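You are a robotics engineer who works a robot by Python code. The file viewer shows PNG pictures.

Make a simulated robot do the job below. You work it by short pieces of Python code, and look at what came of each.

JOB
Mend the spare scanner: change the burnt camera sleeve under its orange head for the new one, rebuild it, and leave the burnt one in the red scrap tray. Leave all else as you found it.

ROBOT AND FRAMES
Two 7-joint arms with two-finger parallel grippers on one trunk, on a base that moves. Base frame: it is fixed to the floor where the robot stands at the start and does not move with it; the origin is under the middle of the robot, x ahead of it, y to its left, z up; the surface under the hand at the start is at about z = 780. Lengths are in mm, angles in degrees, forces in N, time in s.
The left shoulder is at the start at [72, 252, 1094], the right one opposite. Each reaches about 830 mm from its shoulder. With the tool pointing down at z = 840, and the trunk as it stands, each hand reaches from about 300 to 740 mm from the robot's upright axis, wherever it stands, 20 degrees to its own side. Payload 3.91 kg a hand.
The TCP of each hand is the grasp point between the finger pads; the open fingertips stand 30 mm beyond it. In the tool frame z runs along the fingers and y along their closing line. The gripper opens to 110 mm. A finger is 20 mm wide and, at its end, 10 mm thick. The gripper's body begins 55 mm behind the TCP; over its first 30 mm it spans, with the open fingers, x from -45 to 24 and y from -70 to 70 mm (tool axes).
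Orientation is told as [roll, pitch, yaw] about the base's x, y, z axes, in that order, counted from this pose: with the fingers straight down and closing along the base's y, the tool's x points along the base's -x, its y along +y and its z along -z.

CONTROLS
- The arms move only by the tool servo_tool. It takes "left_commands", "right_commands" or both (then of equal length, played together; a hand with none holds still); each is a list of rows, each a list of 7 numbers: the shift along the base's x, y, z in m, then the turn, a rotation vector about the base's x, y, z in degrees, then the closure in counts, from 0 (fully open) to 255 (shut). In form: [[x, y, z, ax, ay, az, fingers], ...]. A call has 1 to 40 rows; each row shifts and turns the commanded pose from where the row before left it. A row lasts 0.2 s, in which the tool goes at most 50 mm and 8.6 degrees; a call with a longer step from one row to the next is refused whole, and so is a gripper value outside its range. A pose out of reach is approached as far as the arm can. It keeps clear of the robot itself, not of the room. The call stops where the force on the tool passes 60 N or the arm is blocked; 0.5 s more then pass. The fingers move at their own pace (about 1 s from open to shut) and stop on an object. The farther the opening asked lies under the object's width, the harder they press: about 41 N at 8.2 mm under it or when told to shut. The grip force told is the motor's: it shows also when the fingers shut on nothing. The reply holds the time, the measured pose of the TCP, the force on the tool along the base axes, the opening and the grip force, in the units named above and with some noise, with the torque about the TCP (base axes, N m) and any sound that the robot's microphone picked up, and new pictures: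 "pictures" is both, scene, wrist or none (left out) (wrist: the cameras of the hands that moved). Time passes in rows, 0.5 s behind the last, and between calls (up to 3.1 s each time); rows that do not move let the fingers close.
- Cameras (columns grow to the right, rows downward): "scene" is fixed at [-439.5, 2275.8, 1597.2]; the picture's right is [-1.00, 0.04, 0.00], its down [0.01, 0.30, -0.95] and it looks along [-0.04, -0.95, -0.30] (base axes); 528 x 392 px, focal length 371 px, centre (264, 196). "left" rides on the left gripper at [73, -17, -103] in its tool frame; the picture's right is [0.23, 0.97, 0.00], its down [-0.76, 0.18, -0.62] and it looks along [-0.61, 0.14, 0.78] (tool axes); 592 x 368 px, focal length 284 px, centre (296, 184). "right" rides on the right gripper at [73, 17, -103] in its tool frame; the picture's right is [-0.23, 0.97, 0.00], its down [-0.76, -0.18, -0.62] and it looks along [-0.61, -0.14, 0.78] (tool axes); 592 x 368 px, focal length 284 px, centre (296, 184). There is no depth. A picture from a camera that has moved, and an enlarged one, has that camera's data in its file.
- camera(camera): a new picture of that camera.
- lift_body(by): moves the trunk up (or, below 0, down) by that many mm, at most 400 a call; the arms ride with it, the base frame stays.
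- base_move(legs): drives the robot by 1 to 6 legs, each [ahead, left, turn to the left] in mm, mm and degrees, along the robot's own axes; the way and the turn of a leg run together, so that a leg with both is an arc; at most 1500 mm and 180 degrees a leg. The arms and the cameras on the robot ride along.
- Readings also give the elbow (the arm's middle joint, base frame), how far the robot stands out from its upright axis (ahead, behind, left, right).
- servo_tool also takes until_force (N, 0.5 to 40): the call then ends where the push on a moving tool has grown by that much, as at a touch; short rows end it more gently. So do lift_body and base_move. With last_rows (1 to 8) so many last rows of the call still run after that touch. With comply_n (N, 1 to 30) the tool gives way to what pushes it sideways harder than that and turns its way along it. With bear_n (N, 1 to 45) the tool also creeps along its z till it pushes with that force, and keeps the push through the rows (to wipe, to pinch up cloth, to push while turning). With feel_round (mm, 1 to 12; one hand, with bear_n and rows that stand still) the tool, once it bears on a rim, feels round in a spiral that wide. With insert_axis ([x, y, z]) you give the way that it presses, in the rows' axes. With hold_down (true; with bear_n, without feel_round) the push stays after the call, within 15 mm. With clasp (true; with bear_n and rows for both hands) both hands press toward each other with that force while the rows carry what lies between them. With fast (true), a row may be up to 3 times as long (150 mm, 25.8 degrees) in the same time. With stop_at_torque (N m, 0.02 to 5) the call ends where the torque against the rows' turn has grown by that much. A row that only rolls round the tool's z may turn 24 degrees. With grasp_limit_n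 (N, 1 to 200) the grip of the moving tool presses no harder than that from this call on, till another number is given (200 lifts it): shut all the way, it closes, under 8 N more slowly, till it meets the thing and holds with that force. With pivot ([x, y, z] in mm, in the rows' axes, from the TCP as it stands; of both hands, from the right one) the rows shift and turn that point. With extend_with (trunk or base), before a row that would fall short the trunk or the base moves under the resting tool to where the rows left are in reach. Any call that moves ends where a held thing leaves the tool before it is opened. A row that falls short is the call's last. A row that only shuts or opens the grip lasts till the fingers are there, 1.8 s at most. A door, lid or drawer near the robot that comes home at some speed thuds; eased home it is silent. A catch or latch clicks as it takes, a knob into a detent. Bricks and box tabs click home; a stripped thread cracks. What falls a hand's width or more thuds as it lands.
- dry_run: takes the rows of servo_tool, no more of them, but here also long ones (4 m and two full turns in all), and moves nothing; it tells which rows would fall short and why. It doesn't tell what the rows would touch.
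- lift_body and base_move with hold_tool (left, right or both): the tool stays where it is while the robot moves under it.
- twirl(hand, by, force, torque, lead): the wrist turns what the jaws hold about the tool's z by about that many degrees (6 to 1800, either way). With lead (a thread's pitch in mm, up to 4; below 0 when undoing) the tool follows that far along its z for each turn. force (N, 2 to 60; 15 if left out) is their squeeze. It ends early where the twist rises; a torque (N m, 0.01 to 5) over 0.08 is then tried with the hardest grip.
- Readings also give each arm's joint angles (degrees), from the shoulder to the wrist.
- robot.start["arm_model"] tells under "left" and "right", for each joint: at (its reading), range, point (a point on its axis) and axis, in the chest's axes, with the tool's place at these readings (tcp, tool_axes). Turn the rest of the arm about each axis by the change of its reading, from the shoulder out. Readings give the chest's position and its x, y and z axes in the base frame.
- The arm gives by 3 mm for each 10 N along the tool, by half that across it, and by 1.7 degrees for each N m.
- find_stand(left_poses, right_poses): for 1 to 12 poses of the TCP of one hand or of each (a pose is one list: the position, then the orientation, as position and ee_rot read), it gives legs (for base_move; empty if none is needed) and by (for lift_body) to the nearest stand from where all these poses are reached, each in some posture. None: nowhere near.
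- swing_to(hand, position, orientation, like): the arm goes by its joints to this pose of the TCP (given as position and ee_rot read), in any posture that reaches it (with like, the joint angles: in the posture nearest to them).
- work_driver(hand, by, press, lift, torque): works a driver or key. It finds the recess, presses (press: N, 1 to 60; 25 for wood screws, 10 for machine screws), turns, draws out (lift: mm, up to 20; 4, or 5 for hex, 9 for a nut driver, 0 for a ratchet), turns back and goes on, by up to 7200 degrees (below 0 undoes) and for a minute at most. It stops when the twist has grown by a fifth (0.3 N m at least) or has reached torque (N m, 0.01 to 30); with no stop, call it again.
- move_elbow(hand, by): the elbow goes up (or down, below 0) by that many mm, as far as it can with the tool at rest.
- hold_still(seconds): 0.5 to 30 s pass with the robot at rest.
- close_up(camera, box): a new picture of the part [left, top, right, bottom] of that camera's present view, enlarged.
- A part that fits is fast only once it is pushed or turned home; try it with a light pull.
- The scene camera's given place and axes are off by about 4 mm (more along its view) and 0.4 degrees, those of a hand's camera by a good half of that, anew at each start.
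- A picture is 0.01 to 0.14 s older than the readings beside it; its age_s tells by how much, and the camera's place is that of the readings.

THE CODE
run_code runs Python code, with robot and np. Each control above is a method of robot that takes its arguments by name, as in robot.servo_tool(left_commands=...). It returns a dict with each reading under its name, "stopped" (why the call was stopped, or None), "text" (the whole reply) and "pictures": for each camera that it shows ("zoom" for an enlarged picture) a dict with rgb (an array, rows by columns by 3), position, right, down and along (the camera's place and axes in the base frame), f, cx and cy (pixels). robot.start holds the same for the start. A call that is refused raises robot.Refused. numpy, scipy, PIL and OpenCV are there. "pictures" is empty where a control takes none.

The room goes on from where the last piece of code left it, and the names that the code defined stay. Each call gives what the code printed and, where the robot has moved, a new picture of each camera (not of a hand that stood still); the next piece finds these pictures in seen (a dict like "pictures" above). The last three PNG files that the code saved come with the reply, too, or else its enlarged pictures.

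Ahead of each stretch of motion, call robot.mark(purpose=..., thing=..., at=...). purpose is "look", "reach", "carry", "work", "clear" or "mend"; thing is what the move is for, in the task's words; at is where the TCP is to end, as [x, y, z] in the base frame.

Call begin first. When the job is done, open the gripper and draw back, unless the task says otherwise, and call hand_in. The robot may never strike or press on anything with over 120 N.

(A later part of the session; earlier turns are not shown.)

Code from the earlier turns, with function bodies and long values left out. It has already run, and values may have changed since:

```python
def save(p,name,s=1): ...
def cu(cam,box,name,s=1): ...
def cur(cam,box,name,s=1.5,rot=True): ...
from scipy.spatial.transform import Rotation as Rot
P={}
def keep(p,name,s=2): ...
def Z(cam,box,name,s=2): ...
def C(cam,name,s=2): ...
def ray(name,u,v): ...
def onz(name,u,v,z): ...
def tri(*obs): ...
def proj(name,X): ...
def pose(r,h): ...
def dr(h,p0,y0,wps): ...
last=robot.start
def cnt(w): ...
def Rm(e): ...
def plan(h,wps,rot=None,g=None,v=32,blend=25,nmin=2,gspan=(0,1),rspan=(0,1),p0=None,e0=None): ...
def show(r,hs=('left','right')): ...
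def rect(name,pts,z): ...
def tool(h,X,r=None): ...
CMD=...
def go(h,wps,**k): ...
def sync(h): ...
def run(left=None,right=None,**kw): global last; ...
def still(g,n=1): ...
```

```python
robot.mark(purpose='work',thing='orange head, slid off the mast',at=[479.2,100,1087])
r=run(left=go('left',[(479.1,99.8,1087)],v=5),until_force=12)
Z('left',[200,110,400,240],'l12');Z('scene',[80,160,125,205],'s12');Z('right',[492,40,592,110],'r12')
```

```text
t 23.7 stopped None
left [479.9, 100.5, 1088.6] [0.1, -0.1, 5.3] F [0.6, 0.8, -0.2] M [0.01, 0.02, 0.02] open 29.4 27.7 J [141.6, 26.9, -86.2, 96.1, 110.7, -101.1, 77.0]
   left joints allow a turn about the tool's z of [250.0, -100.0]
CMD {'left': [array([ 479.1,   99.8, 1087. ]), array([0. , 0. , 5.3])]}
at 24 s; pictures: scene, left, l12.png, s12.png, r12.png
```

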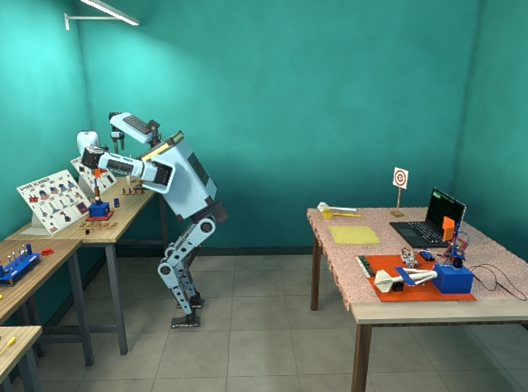

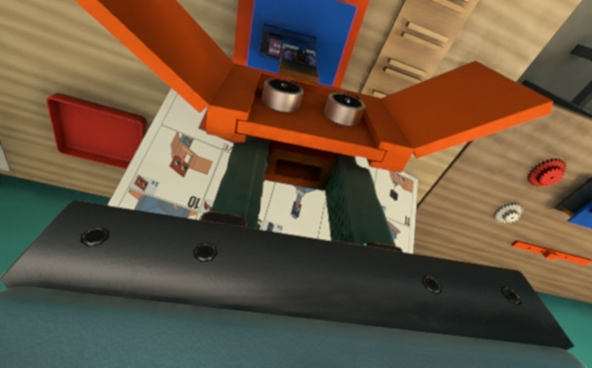

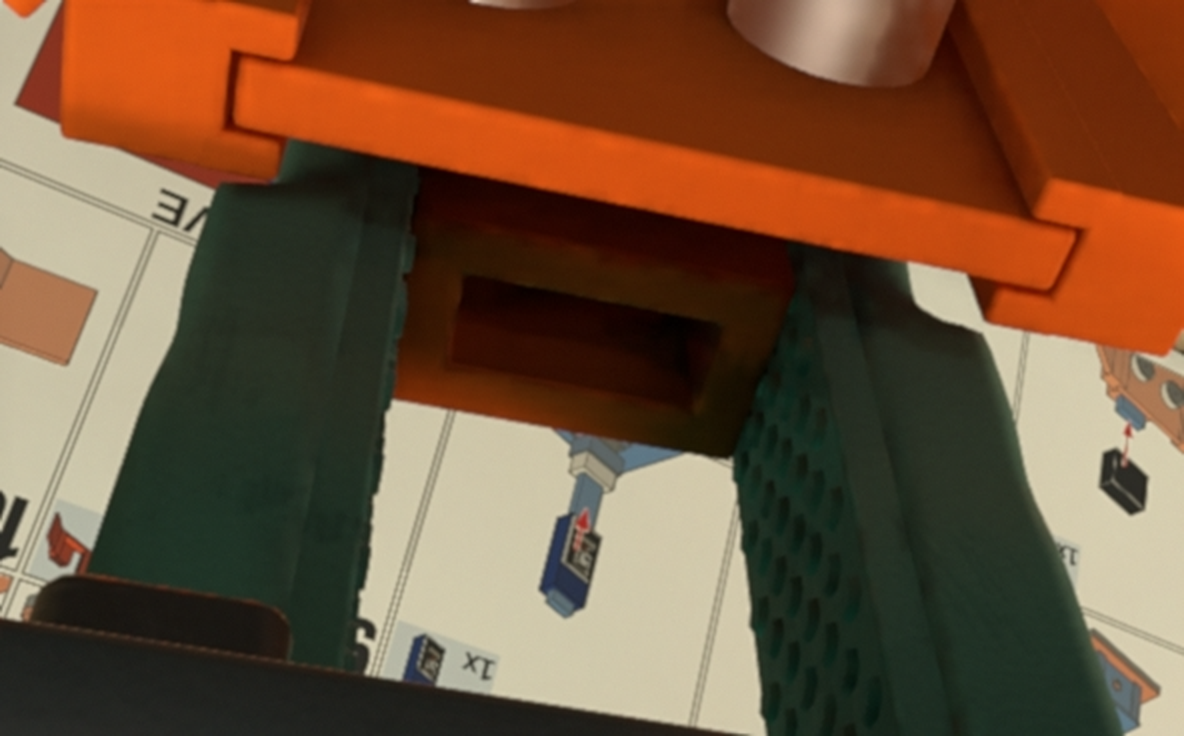

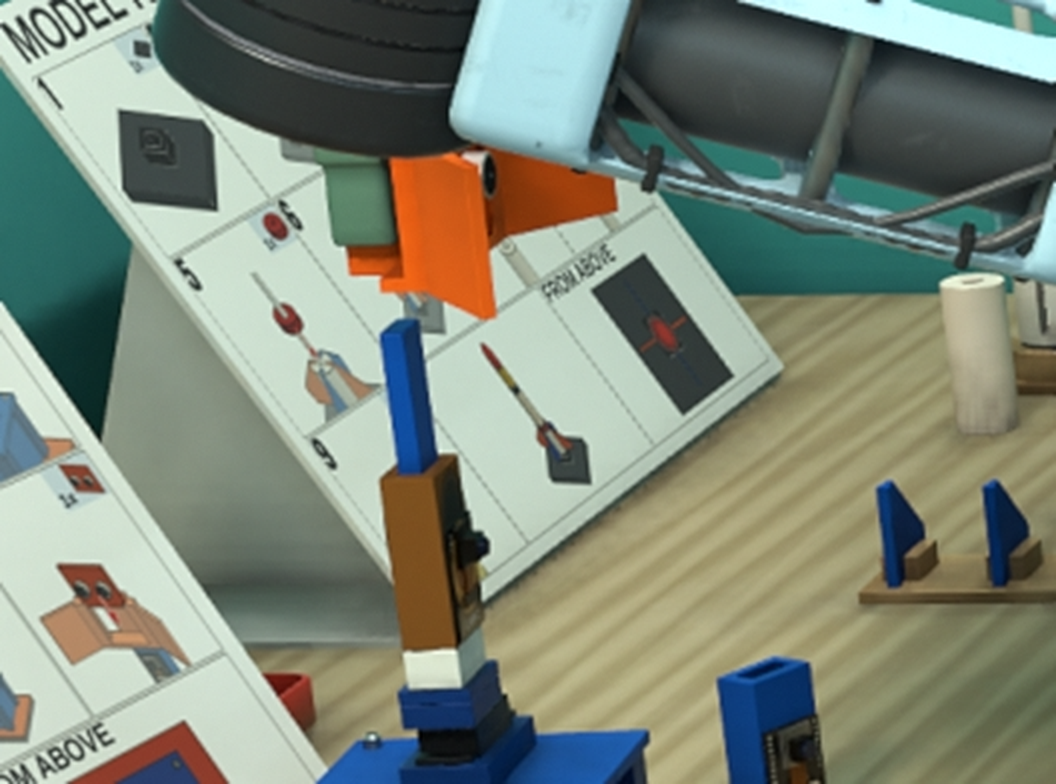

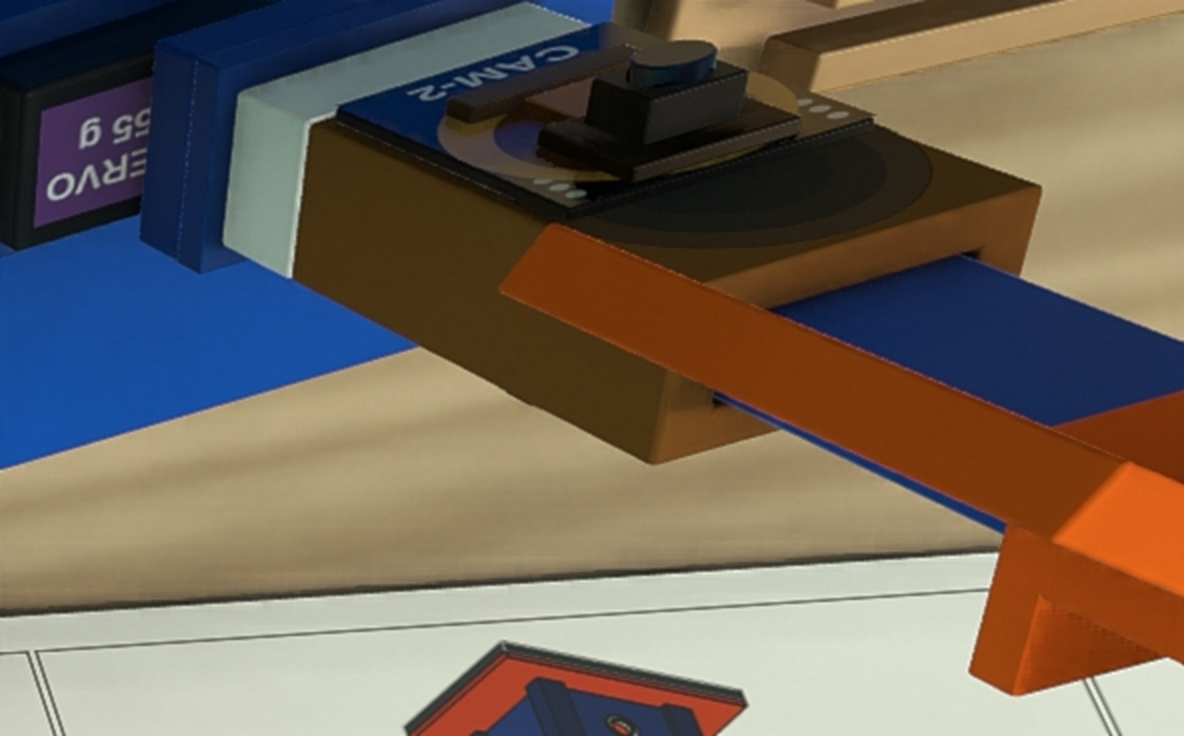

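```python
Lr=go('left',[(480,325,1092)],v=42)
Rr=go('right',[(470,70,1110),(479.2,100,1066)],rot=(0,0,5.3),g=cnt(48),v=32,blend=60)
print(len(Lr),len(Rr))
def pad(a,n): return a+[[0]*6+[a[-1][6]]]*(n-len(a))
ext=[];p=np.array([479.2,100,1066]);y=5.3
for w in [(479,100,982,5.3),(479,100,1112,5.3),(540,-140,1090,0),(700,-150,855,0),(690,-150,930,0),(440,-80,900,-25),(440,-80,848,-25),(440,-80,1100,0),(479,101,1112,5.3)]:
    ext.append(list((np.array(w[:3])-p)/1000)+[0,0,w[3]-y,cnt(48)]);p=np.array(w[:3],float);y=w[3]
n=len(Rr+ext)
print(n,robot.dry_run(left_commands=pad(Lr,n),right_commands=Rr+ext)['text'])
print(np.cumsum(np.array(pad(Lr,len(Rr)))[:,1])*1000+100, np.cumsum(np.array(Rr)[:,:3],0)*1000+CMD['right'][0])
```

```text
8 12
21 every row is in reach
[112.51 137.53 175.07 212.6  250.13 287.67 312.69 325.2  325.2  325.2
 325.2  325.2 ] [[ 406.67 -144.57 1165.66]
 [ 412.   -126.5  1160.97]
 [ 420.    -99.41 1153.94]
 [ 427.99  -72.31 1146.91]
 [ 435.99  -45.22 1139.89]
 [ 443.99  -18.12 1132.86]
 [ 451.99    8.97 1125.83]
 [ 459.93   35.86 1118.01]
 [ 467.6    61.69 1107.08]
 [ 474.22   83.74 1089.62]
 [ 477.55   94.61 1073.9 ]
 [ 479.2   100.   1066.  ]]
at 24 s; pictures: scene
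```

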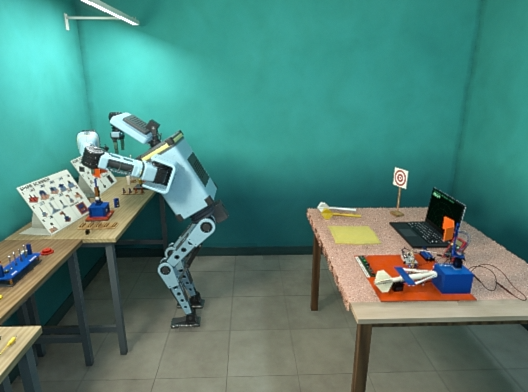

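```python
Z('left',[200,0,400,124],'l12b')
robot.mark(purpose='reach',thing='burnt camera sleeve (the left hand holds the orange head aside)',at=[479.2,100,982])
r=run(left=Lr,right=Rr)
Z('right',[196,40,396,164],'r13');Z('scene',[80,160,125,205],'s13');Z('right',[256,80,346,146],'r13b')
```

```text
t 26.7 stopped None
left [482.9, 325.5, 1093.0] [0.1, -0.1, 5.3] F [-0.2, -0.6, -0.8] M [-0.03, -0.02, -0.01] open 29.4 27.7 J [141.8, 56.8, -85.8, 100.4, 106.3, -109.5, 52.0]
right [478.2, 98.5, 1066.6] [-0.1, 0.3, 5.2] F [-0.1, -0.7, -1.0] M [0.0, 0.0, -0.01] open 47.2 0.1 J [140.3, -5.8, -87.6, 68.7, -71.2, 97.4, -109.0]
   left joints allow a turn about the tool's z of [220.0, -120.0]
   right joints allow a turn about the tool's z of [220.0, -60.0]
CMD {'left': [array([ 480.,  325., 1092.]), array([0. , 0. , 5.3])], 'right': [array([ 479.2,  100. , 1066. ]), array([0. , 0. , 5.3])]}
at 27 s; pictures: scene, right, left, r13.png, s13.png, r13b.png
```

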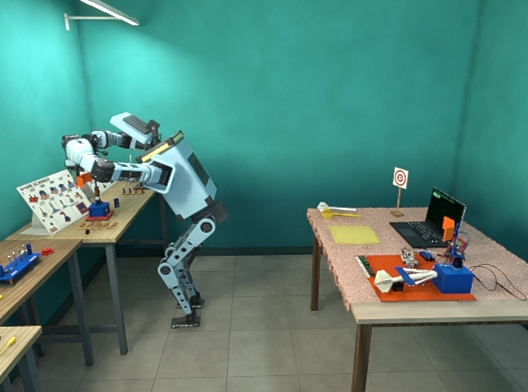

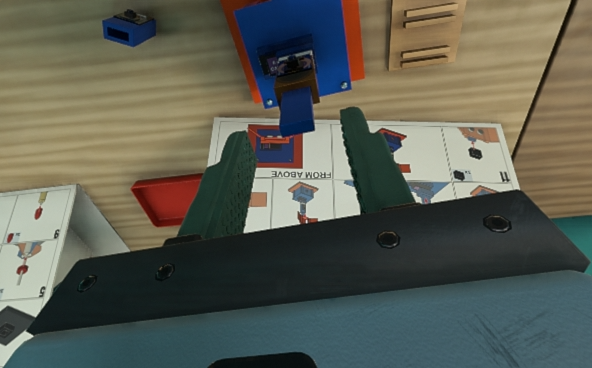

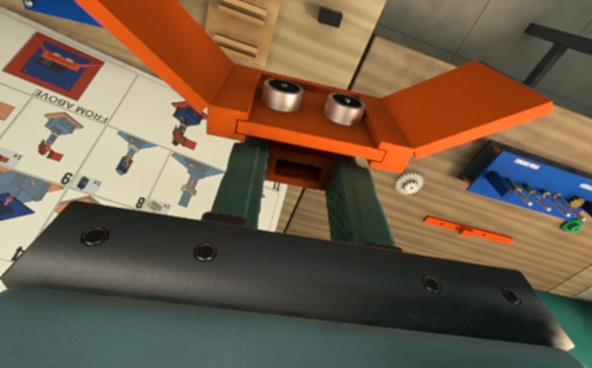

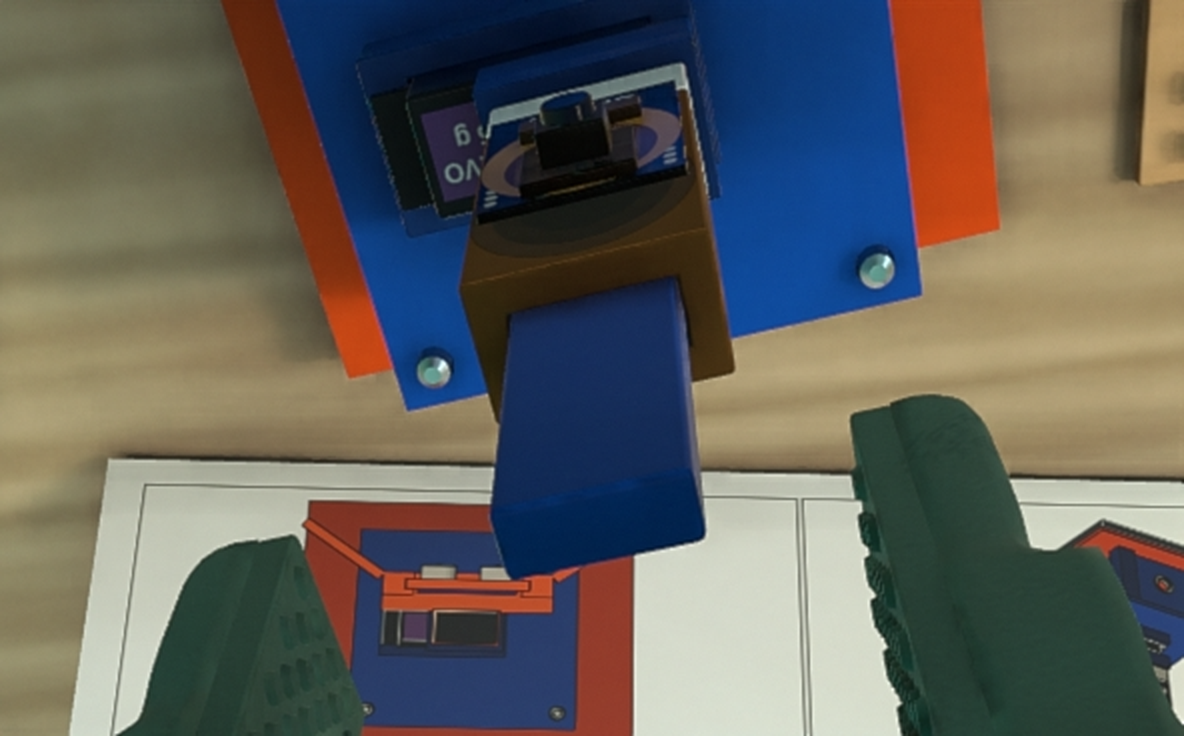

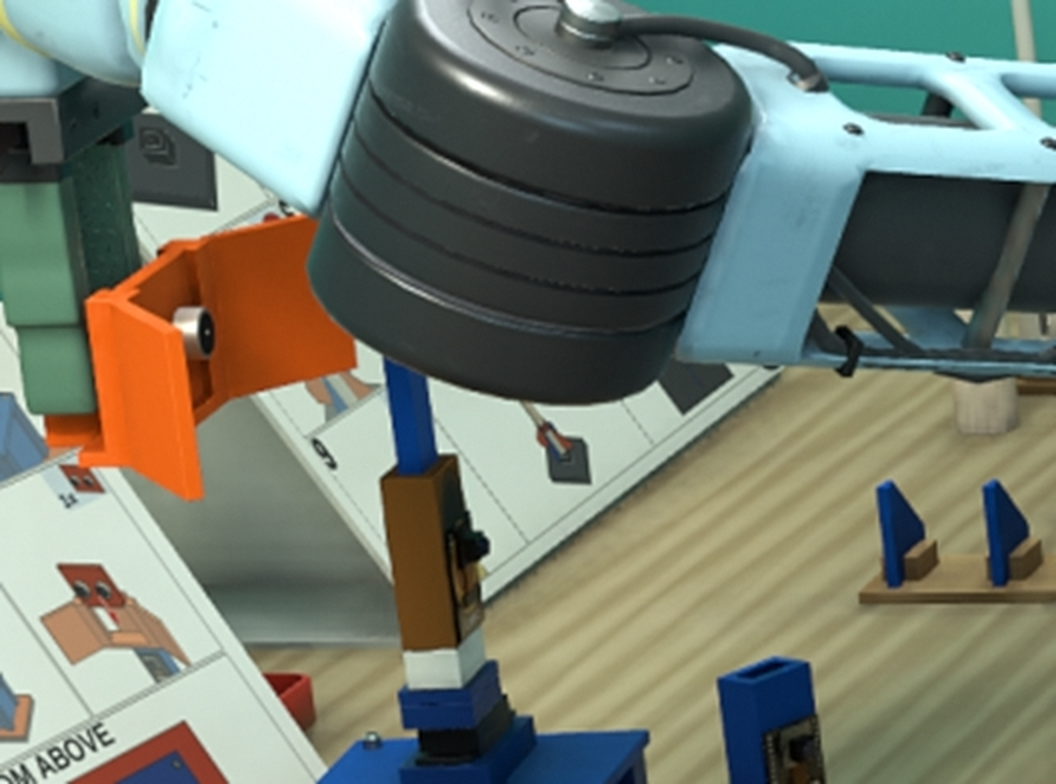

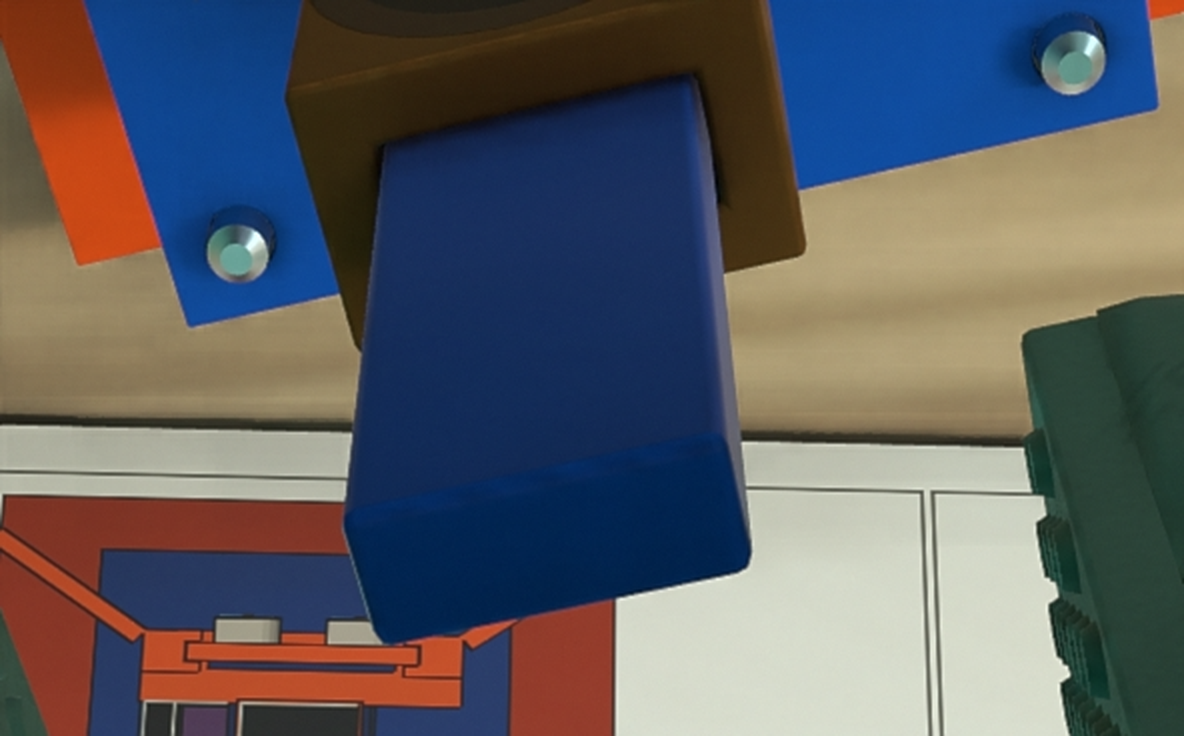

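```python
for z in (1025,1026,1027): rect('r13b',[(341,516),(727,431),(753,568),(381,647)],z)
for z in (975,976): rect('r13b',[(285,95),(772,-13),(807,253),(362,355)],z)
for p in [(297,536),(362,700),(850,414)]:
    print(p,tool('right',onz('r13',*p,last['right_position'][2]-30)))
print('sleeve BR',tri(('r13b',362,355),('r12',652,464)),'FL',tri(('r13',712,225),('r12',1041,186)))
print('mast BR',tri(('r13b',381,647),('r5',1128,596)))
Z('right',[90,0,170,56],'r14')
```

```text
z 1025 c [ 477.74  100.78 1025.  ] sides [19.61, 7.62, 19.42, 7.59] yaw 5.58
z 1026 c [ 477.23  100.85 1026.  ] sides [19.48, 7.56, 19.29, 7.54] yaw 5.58
z 1027 c [ 476.71  100.92 1027.  ] sides [19.34, 7.51, 19.15, 7.49] yaw 5.58
z 975 c [478.37 101.14 975.  ] sides [30.41, 16.95, 29.35, 17.51] yaw 5.13
z 976 c [477.99 101.19 976.  ] sides [30.25, 16.86, 29.19, 17.42] yaw 5.13
(297, 536) [-10.89 -22.18 -30.1 ]
(362, 700) [  6.63 -21.92 -30.  ]
(850, 414) [-11.18  26.3  -30.01]
sleeve BR (array([488. ,  87.3, 976. ]), [0.0, 0.0]) FL (array([467.9, 115.1, 975.6]), [0.3, 0.3])
mast BR (array([ 482.3,   91.5, 1025.8]), [0.2, 0.2])
at 27 s; pictures: r14.png
```

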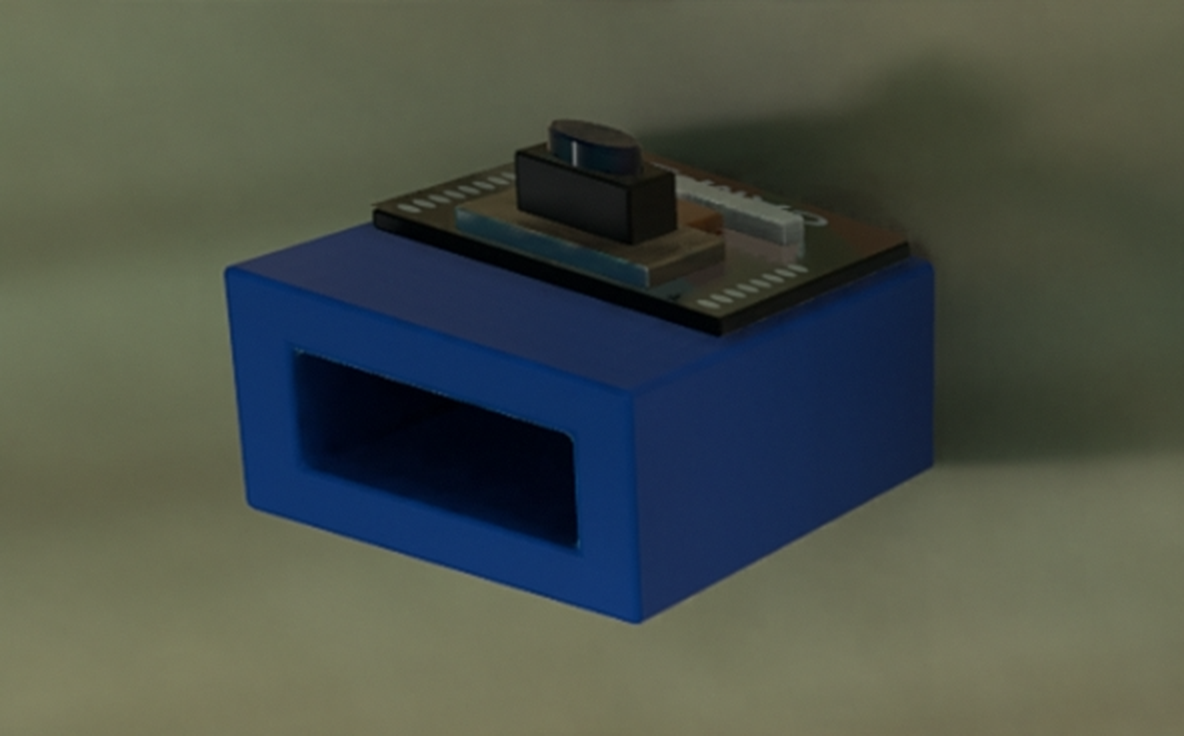

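```python
print(tri(('r14',224,265),('r1',456,320)),tri(('r14',634,392),('r1',725,383)),tri(('r14',640,626),('r1',668,560)),tri(('r14',247,505),('r1',405,498)))
rect('r14',[(224,265),(634,392),(640,626),(247,505)],842)
r=run(right=go('right',[(479.3,99.5,982)],v=16),until_force=5)
Z('right',[196,90,396,214],'r15');Z('scene',[80,160,125,205],'s15')
```

```text
(array([425.2, -90.2, 842. ]), [0.2, 0.2]) (array([437.7, -63.6, 841.4]), [0.1, 0.1]) (array([453.5, -71.1, 842. ]), [0.1, 0.1]) (array([440.9, -97.6, 842.1]), [0.1, 0.1])
z 842 c [439.22 -80.54 842.  ] sides [29.66, 17.77, 29.46, 17.51] yaw -25.19
t 30.6 stopped None
right [478.8, 96.3, 981.7] [-0.1, 0.2, 5.2] F [-0.1, 0.5, 0.3] M [0.0, 0.03, -0.01] open 47.2 0.1 J [133.5, -4.0, -93.2, 75.7, -76.0, 89.3, -105.9]
   right joints allow a turn about the tool's z of [270.0, -60.0]
CMD {'right': [array([479.3,  99.5, 982. ]), array([0. , 0. , 5.3])]}
at 31 s; pictures: scene, right, r15.png, s15.png
```

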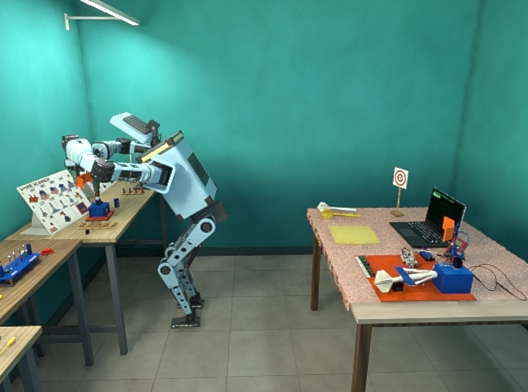

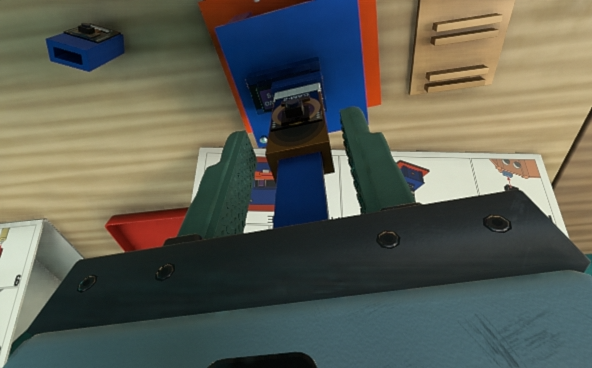

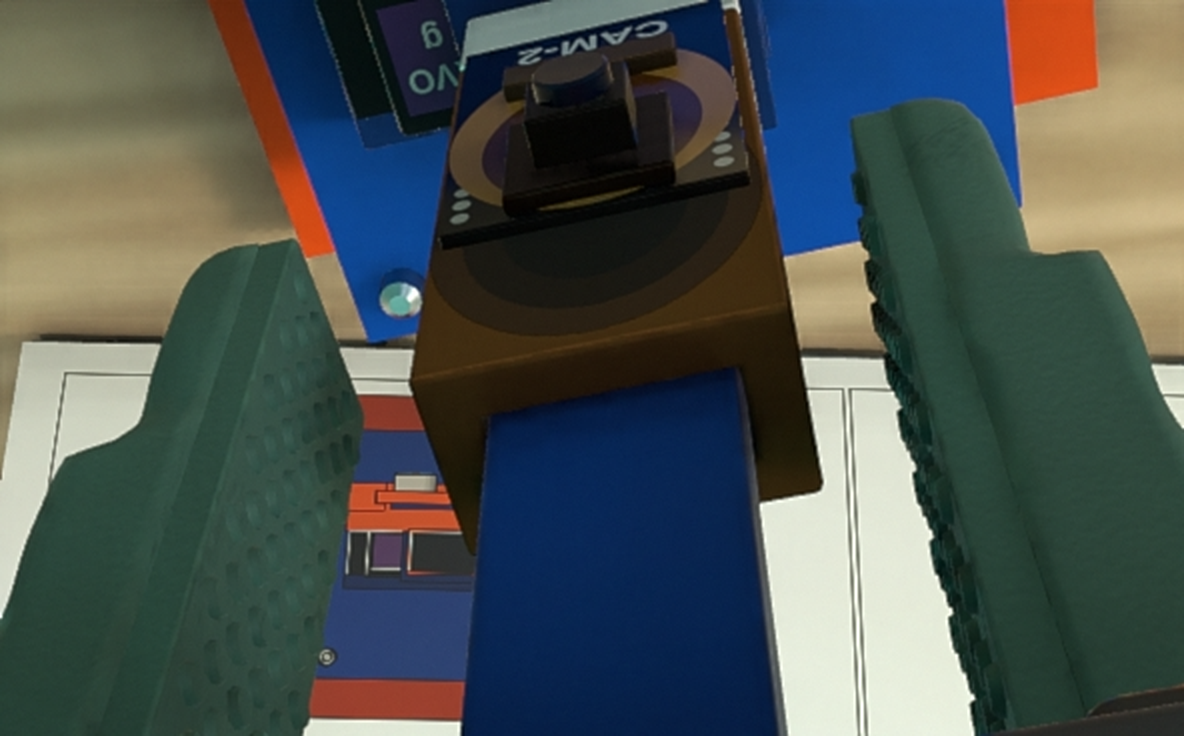

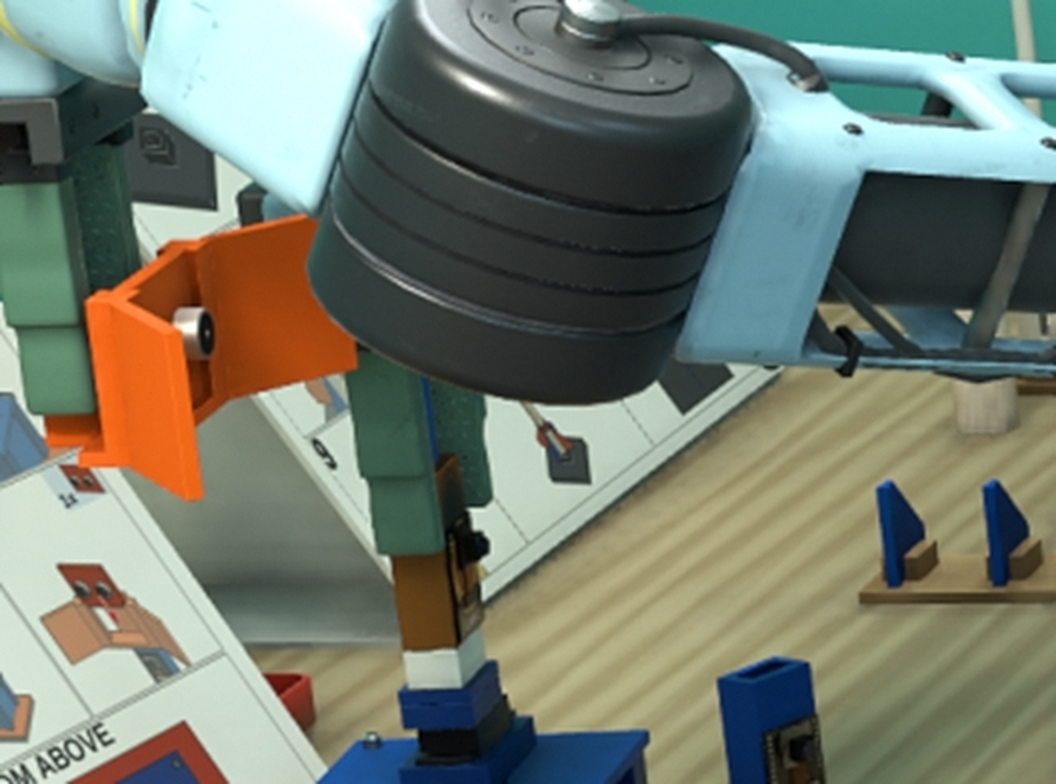

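```python
def mount(h):
    s=1 if h=='right' else -1
    pos=np.array([-73.,17*s,103.])
    along=np.array([0.6077,-0.1415*s,-0.7815]);along/=np.linalg.norm(along)
    right=np.array([0.2268*s,0.9739,0]);right-=along*(right@along);right/=np.linalg.norm(right)
    down=np.cross(along,right)
    return dict(position=pos,along=along,right=right,down=down)
def T(name,h):
    q=dict(P[name]);q.update(mount(h));P[name+'T']=q;return name+'T'
def tcp_of(name,h):
    m=mount(h);p=P[name]
    A=np.array([p['right'],p['down'],p['along']]).T@np.array([m['right'],m['down'],m['along']])
    R=Rot.from_matrix(A);return p['position']-R.apply(m['position']),R.as_euler('xyz',degrees=True)
for n in ('r0','r13','r15'): print(n,tcp_of(n,'right'))
for n in ('l0','l2','l3','l4','l5','l7','l8','l9','l10','l11','l12'): print(n,tcp_of(n,'left'))
pts=[(410,382),(790,301),(823,489),(471,558)]
for z in (975,976): rect('r15',pts,z)
for z in (-7,-6,-5,-4): rect(T('r15','right'),pts,z)
for p in [(297,240),(363,415),(850,118)]: print(onz('r15T',*p,-30),onz('r15T',*p,-32))
```

```text
r0 (array([ 403.46, -152.73, 1166.7 ]), array([-0.02,  0.01, -0.08]))
r13 (array([ 477.78,  100.19, 1065.58]), array([-0.03,  0.26,  5.2 ]))
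r15 (array([478.69,  98.27, 980.95]), array([0.03, 0.19, 5.16]))
l0 (array([ 509.29,  197.54, 1120.68]), array([-0.04,  0.  ,  0.01]))
l2 (array([ 477.94,  101.76, 1082.39]), array([0.13, 0.04, 5.02]))
l3 (array([ 478.87,   99.68, 1051.45]), array([-0.27, -0.02,  5.62]))
l4 (array([ 478.41,  100.83, 1050.55]), array([0.18, 0.16, 5.27]))
l5 (array([ 479.82,  100.76, 1079.72]), array([0.13, 0.01, 5.19]))
l7 (array([448.67, 358.4 , 813.72]), array([0.18, 0.03, 5.23]))
l8 (array([450.78, 358.46, 813.37]), array([0.09, 0.04, 5.17]))
l9 (array([ 479.5 ,   98.83, 1066.91]), array([0.17, 0.11, 5.27]))
l10 (array([ 480.5 ,  100.59, 1018.8 ]), array([0.1 , 0.03, 5.17]))
l11 (array([ 480.55,  100.67, 1018.82]), array([0.09, 0.  , 5.17]))
l12 (array([ 479.54,  101.02, 1087.53]), array([0.11, 0.01, 5.19]))
z 975 c [478.93 100.56 975.  ] sides [29.39, 17.6, 29.39, 17.61] yaw 5.95
z 976 c [478.25 100.63 976.  ] sides [29.12, 17.44, 29.12, 17.45] yaw 5.95
z -7 c [ 1.18  2.11 -7.  ] sides [29.67, 17.81, 29.69, 17.82] yaw 0.81
z -6 c [ 0.51  2.25 -6.  ] sides [29.4, 17.64, 29.42, 17.66] yaw 0.81
z -5 c [-0.16  2.38 -5.  ] sides [29.13, 17.48, 29.15, 17.5] yaw 0.81
z -4 c [-0.84  2.52 -4.  ] sides [28.86, 17.32, 28.88, 17.33] yaw 0.81
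[-10.2  -24.23 -30.  ] [ -9.26 -24.85 -32.  ]
[  8.71 -24.28 -30.  ] [  9.93 -24.9  -32.  ]
[-10.48  24.6  -30.  ] [ -9.54  24.71 -32.  ]
at 31 s; pictures: none, as the robot has not moved
```

```python
r=run(right=go('right',[(479.8,101.5,982)],rot=(0,0,5.6),g=cnt(38),nmin=2)+still(255,3),grasp_limit_n=25)
Z('right',[196,70,396,194],'r16');Z('right',[246,70,346,132],'r16b')
sleeve_home=dict(cmd=CMD['right'][0].copy(),e=CMD['right'][1].copy())
print(tcp_of('r16','right'))
```

```text
t 32.2 stopped None
right [480.2, 99.4, 982.3] [0.0, 0.1, 5.7] F [-0.2, -1.3, 2.8] M [-0.02, 0.01, 0.01] open 28.9 22.2 J [133.4, -4.7, -93.2, 74.6, -76.0, 89.6, -106.8]
   left_mean force [0.28, -0.14, -0.91]
   right_mean force [0.07, -2.35, 2.59]
   right joints allow a turn about the tool's z of [260.0, -60.0]
CMD {'right': [array([479.8, 101.5, 982. ]), array([0. , 0. , 5.6])]}
(array([479.4 , 101.82, 981.68]), array([-0.08,  0.19,  5.67]))
at 32 s; pictures: scene, right, r16.png, r16b.png
```

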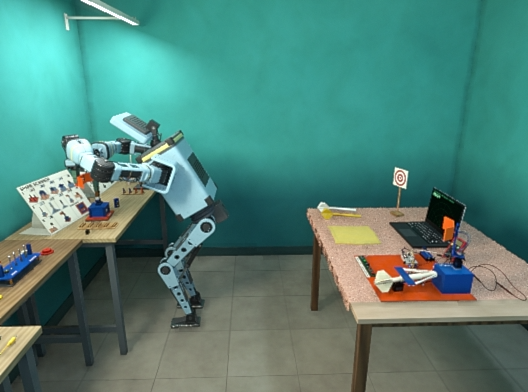

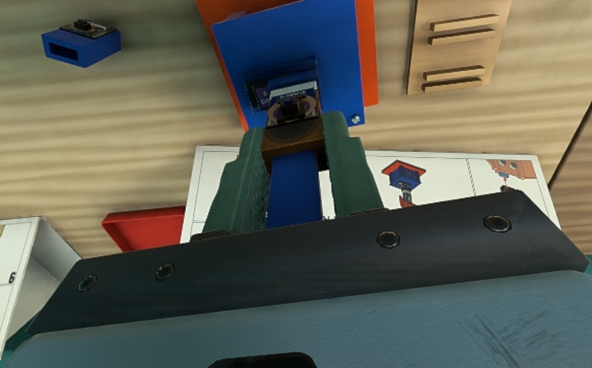

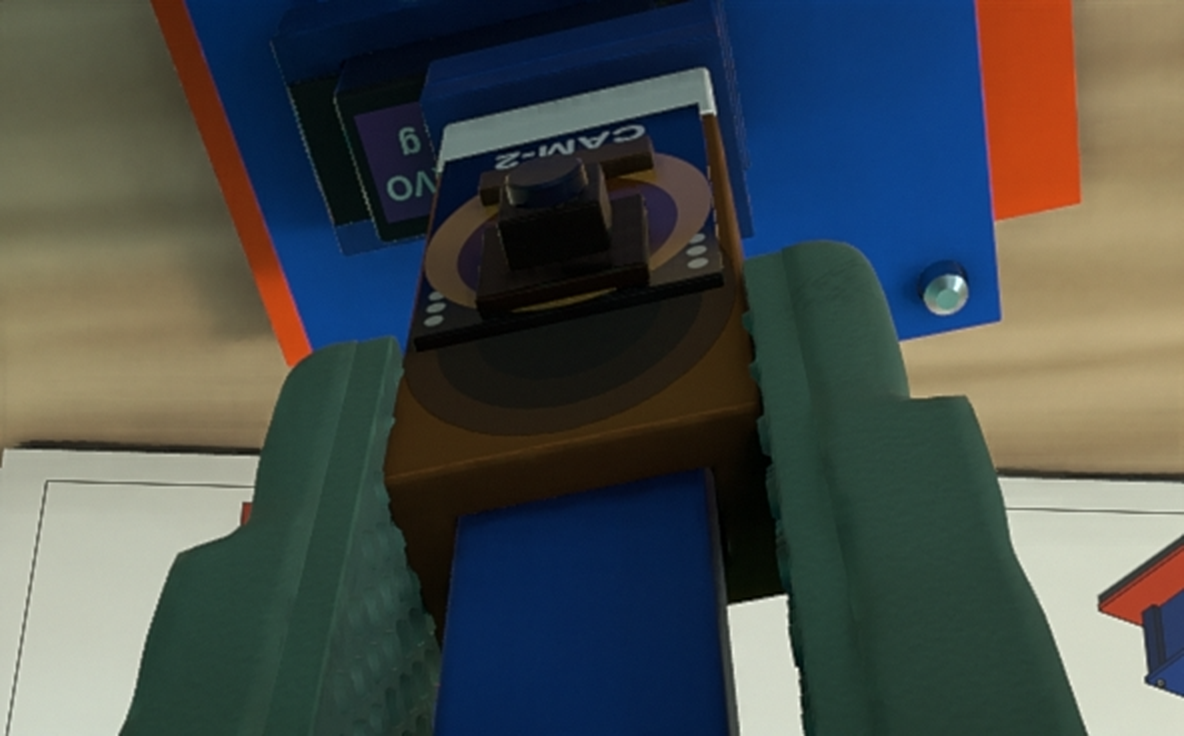

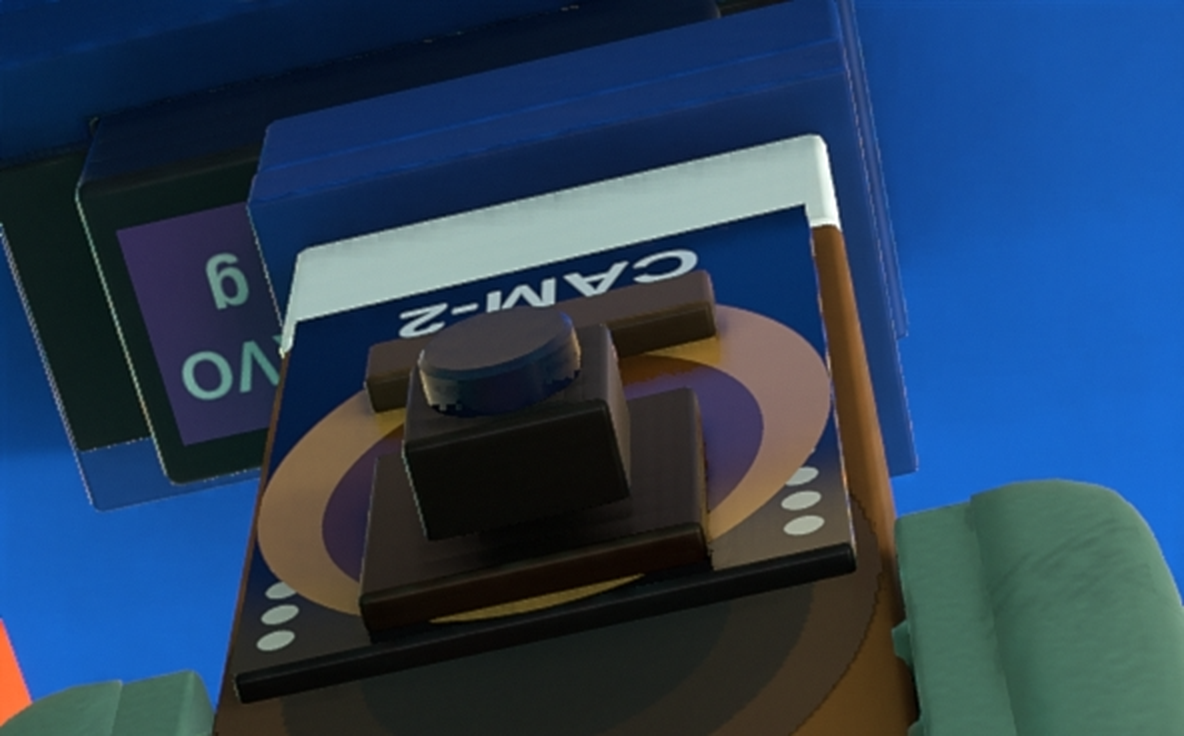

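```python
robot.mark(purpose='work',thing='burnt camera sleeve, slid off the mast',at=[479.6,100.7,1106])
r=run(right=go('right',[(479.8,100.8,985),(479.6,100.7,1106)],v=5,blend=1),until_force=10)
Z('right',[196,70,396,194],'r17');Z('right',[246,60,346,122],'r17b');Z('scene',[80,160,125,205],'s17')
print(tcp_of('r17','right'))
```

```text
t 38.0 stopped None
right [480.6, 100.0, 1107.6] [0.1, 0.2, 5.8] F [0.1, -0.3, -0.3] M [0.0, -0.02, -0.01] open 28.9 22.0 J [143.4, -7.5, -85.0, 63.2, -69.7, 101.7, -111.9]
   right joints allow a turn about the tool's z of [190.0, -60.0]
CMD {'right': [array([ 479.6,  100.7, 1106. ]), array([0. , 0. , 5.6])]}
(array([ 478.91,  101.71, 1107.51]), array([0.06, 0.29, 5.8 ]))
at 38 s; pictures: scene, right, r17.png, r17b.png, s17.png
```

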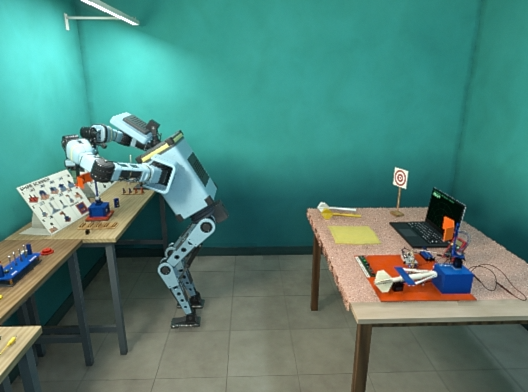

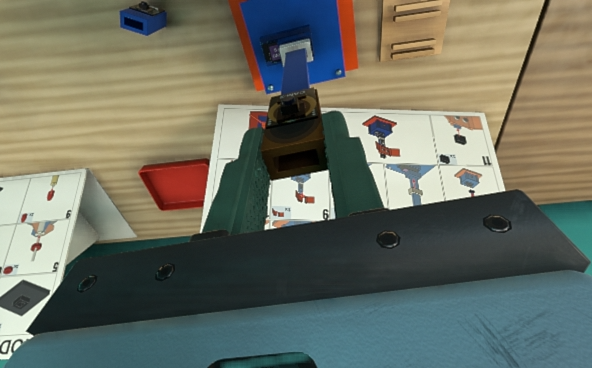

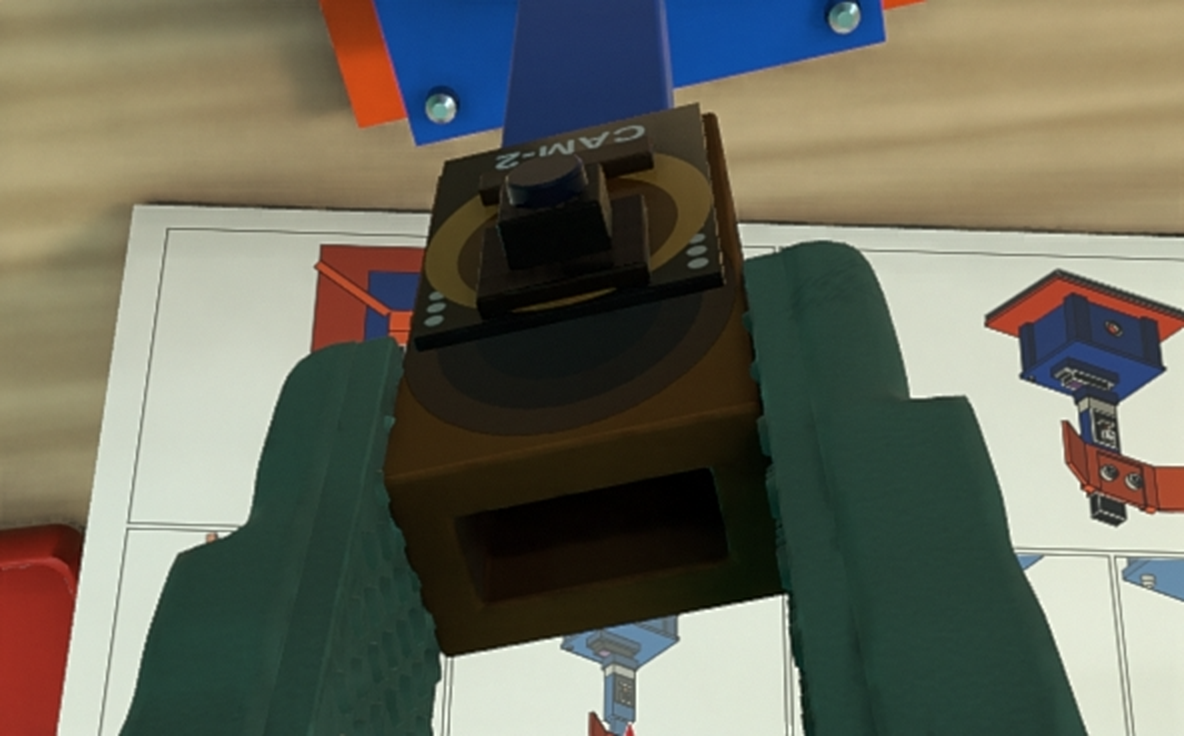

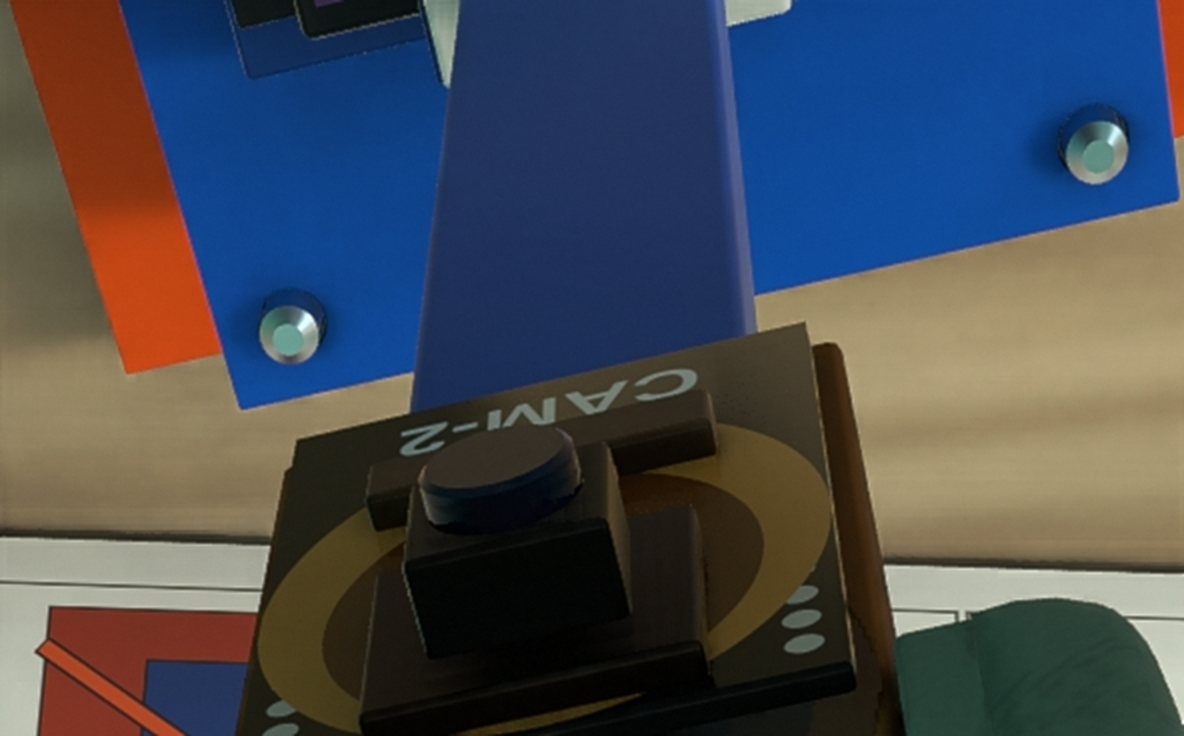

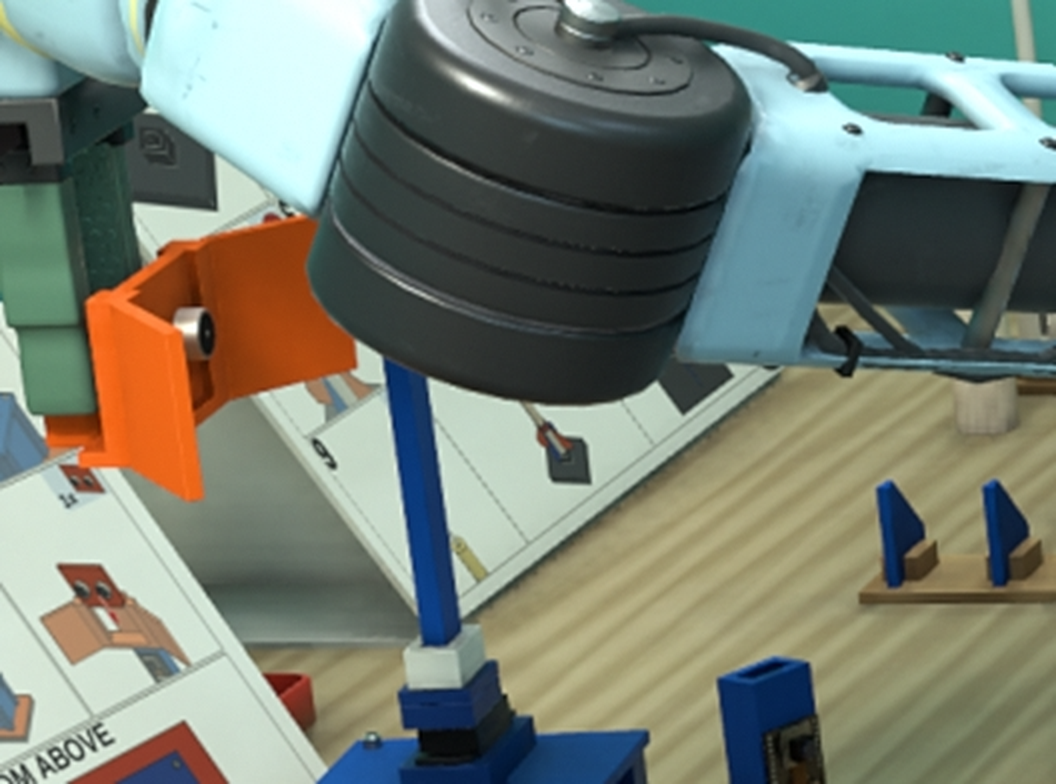

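```python
C('right','r18');Z('scene',[10,140,160,250],'s18')
def onplane(name,u,v,p0,n):
    o,d=ray(name,u,v);n=np.array(n,float);return o+d*((np.array(p0)-o)@n)/(d@n)
print('sheet top right',onplane('sf',400,142,(567,-30,786),(69,413,0)))
a=onz('rf',503,346,785);b=onz('rf',160,410,785);print('rocket sheet',a,b)
print('rocket top left',onplane('r18',0,484,a,(b-a)), onz('r18',272,478,780))
print([onz('r18',*p,802) for p in [(276,342),(318,421)]])
```

```text
sheet top right [ 710.53  -53.98 1045.46]
rocket sheet [ 656.78 -308.88  785.  ] [ 653.75 -725.59  785.  ]
rocket top left [ 643.09 -308.78  966.53] [ 854.71 -314.04  780.  ]
[array([ 660.88, -203.28,  802.  ]), array([ 757.23, -207.13,  802.  ])]
at 38 s; pictures: r18.png, s18.png
```

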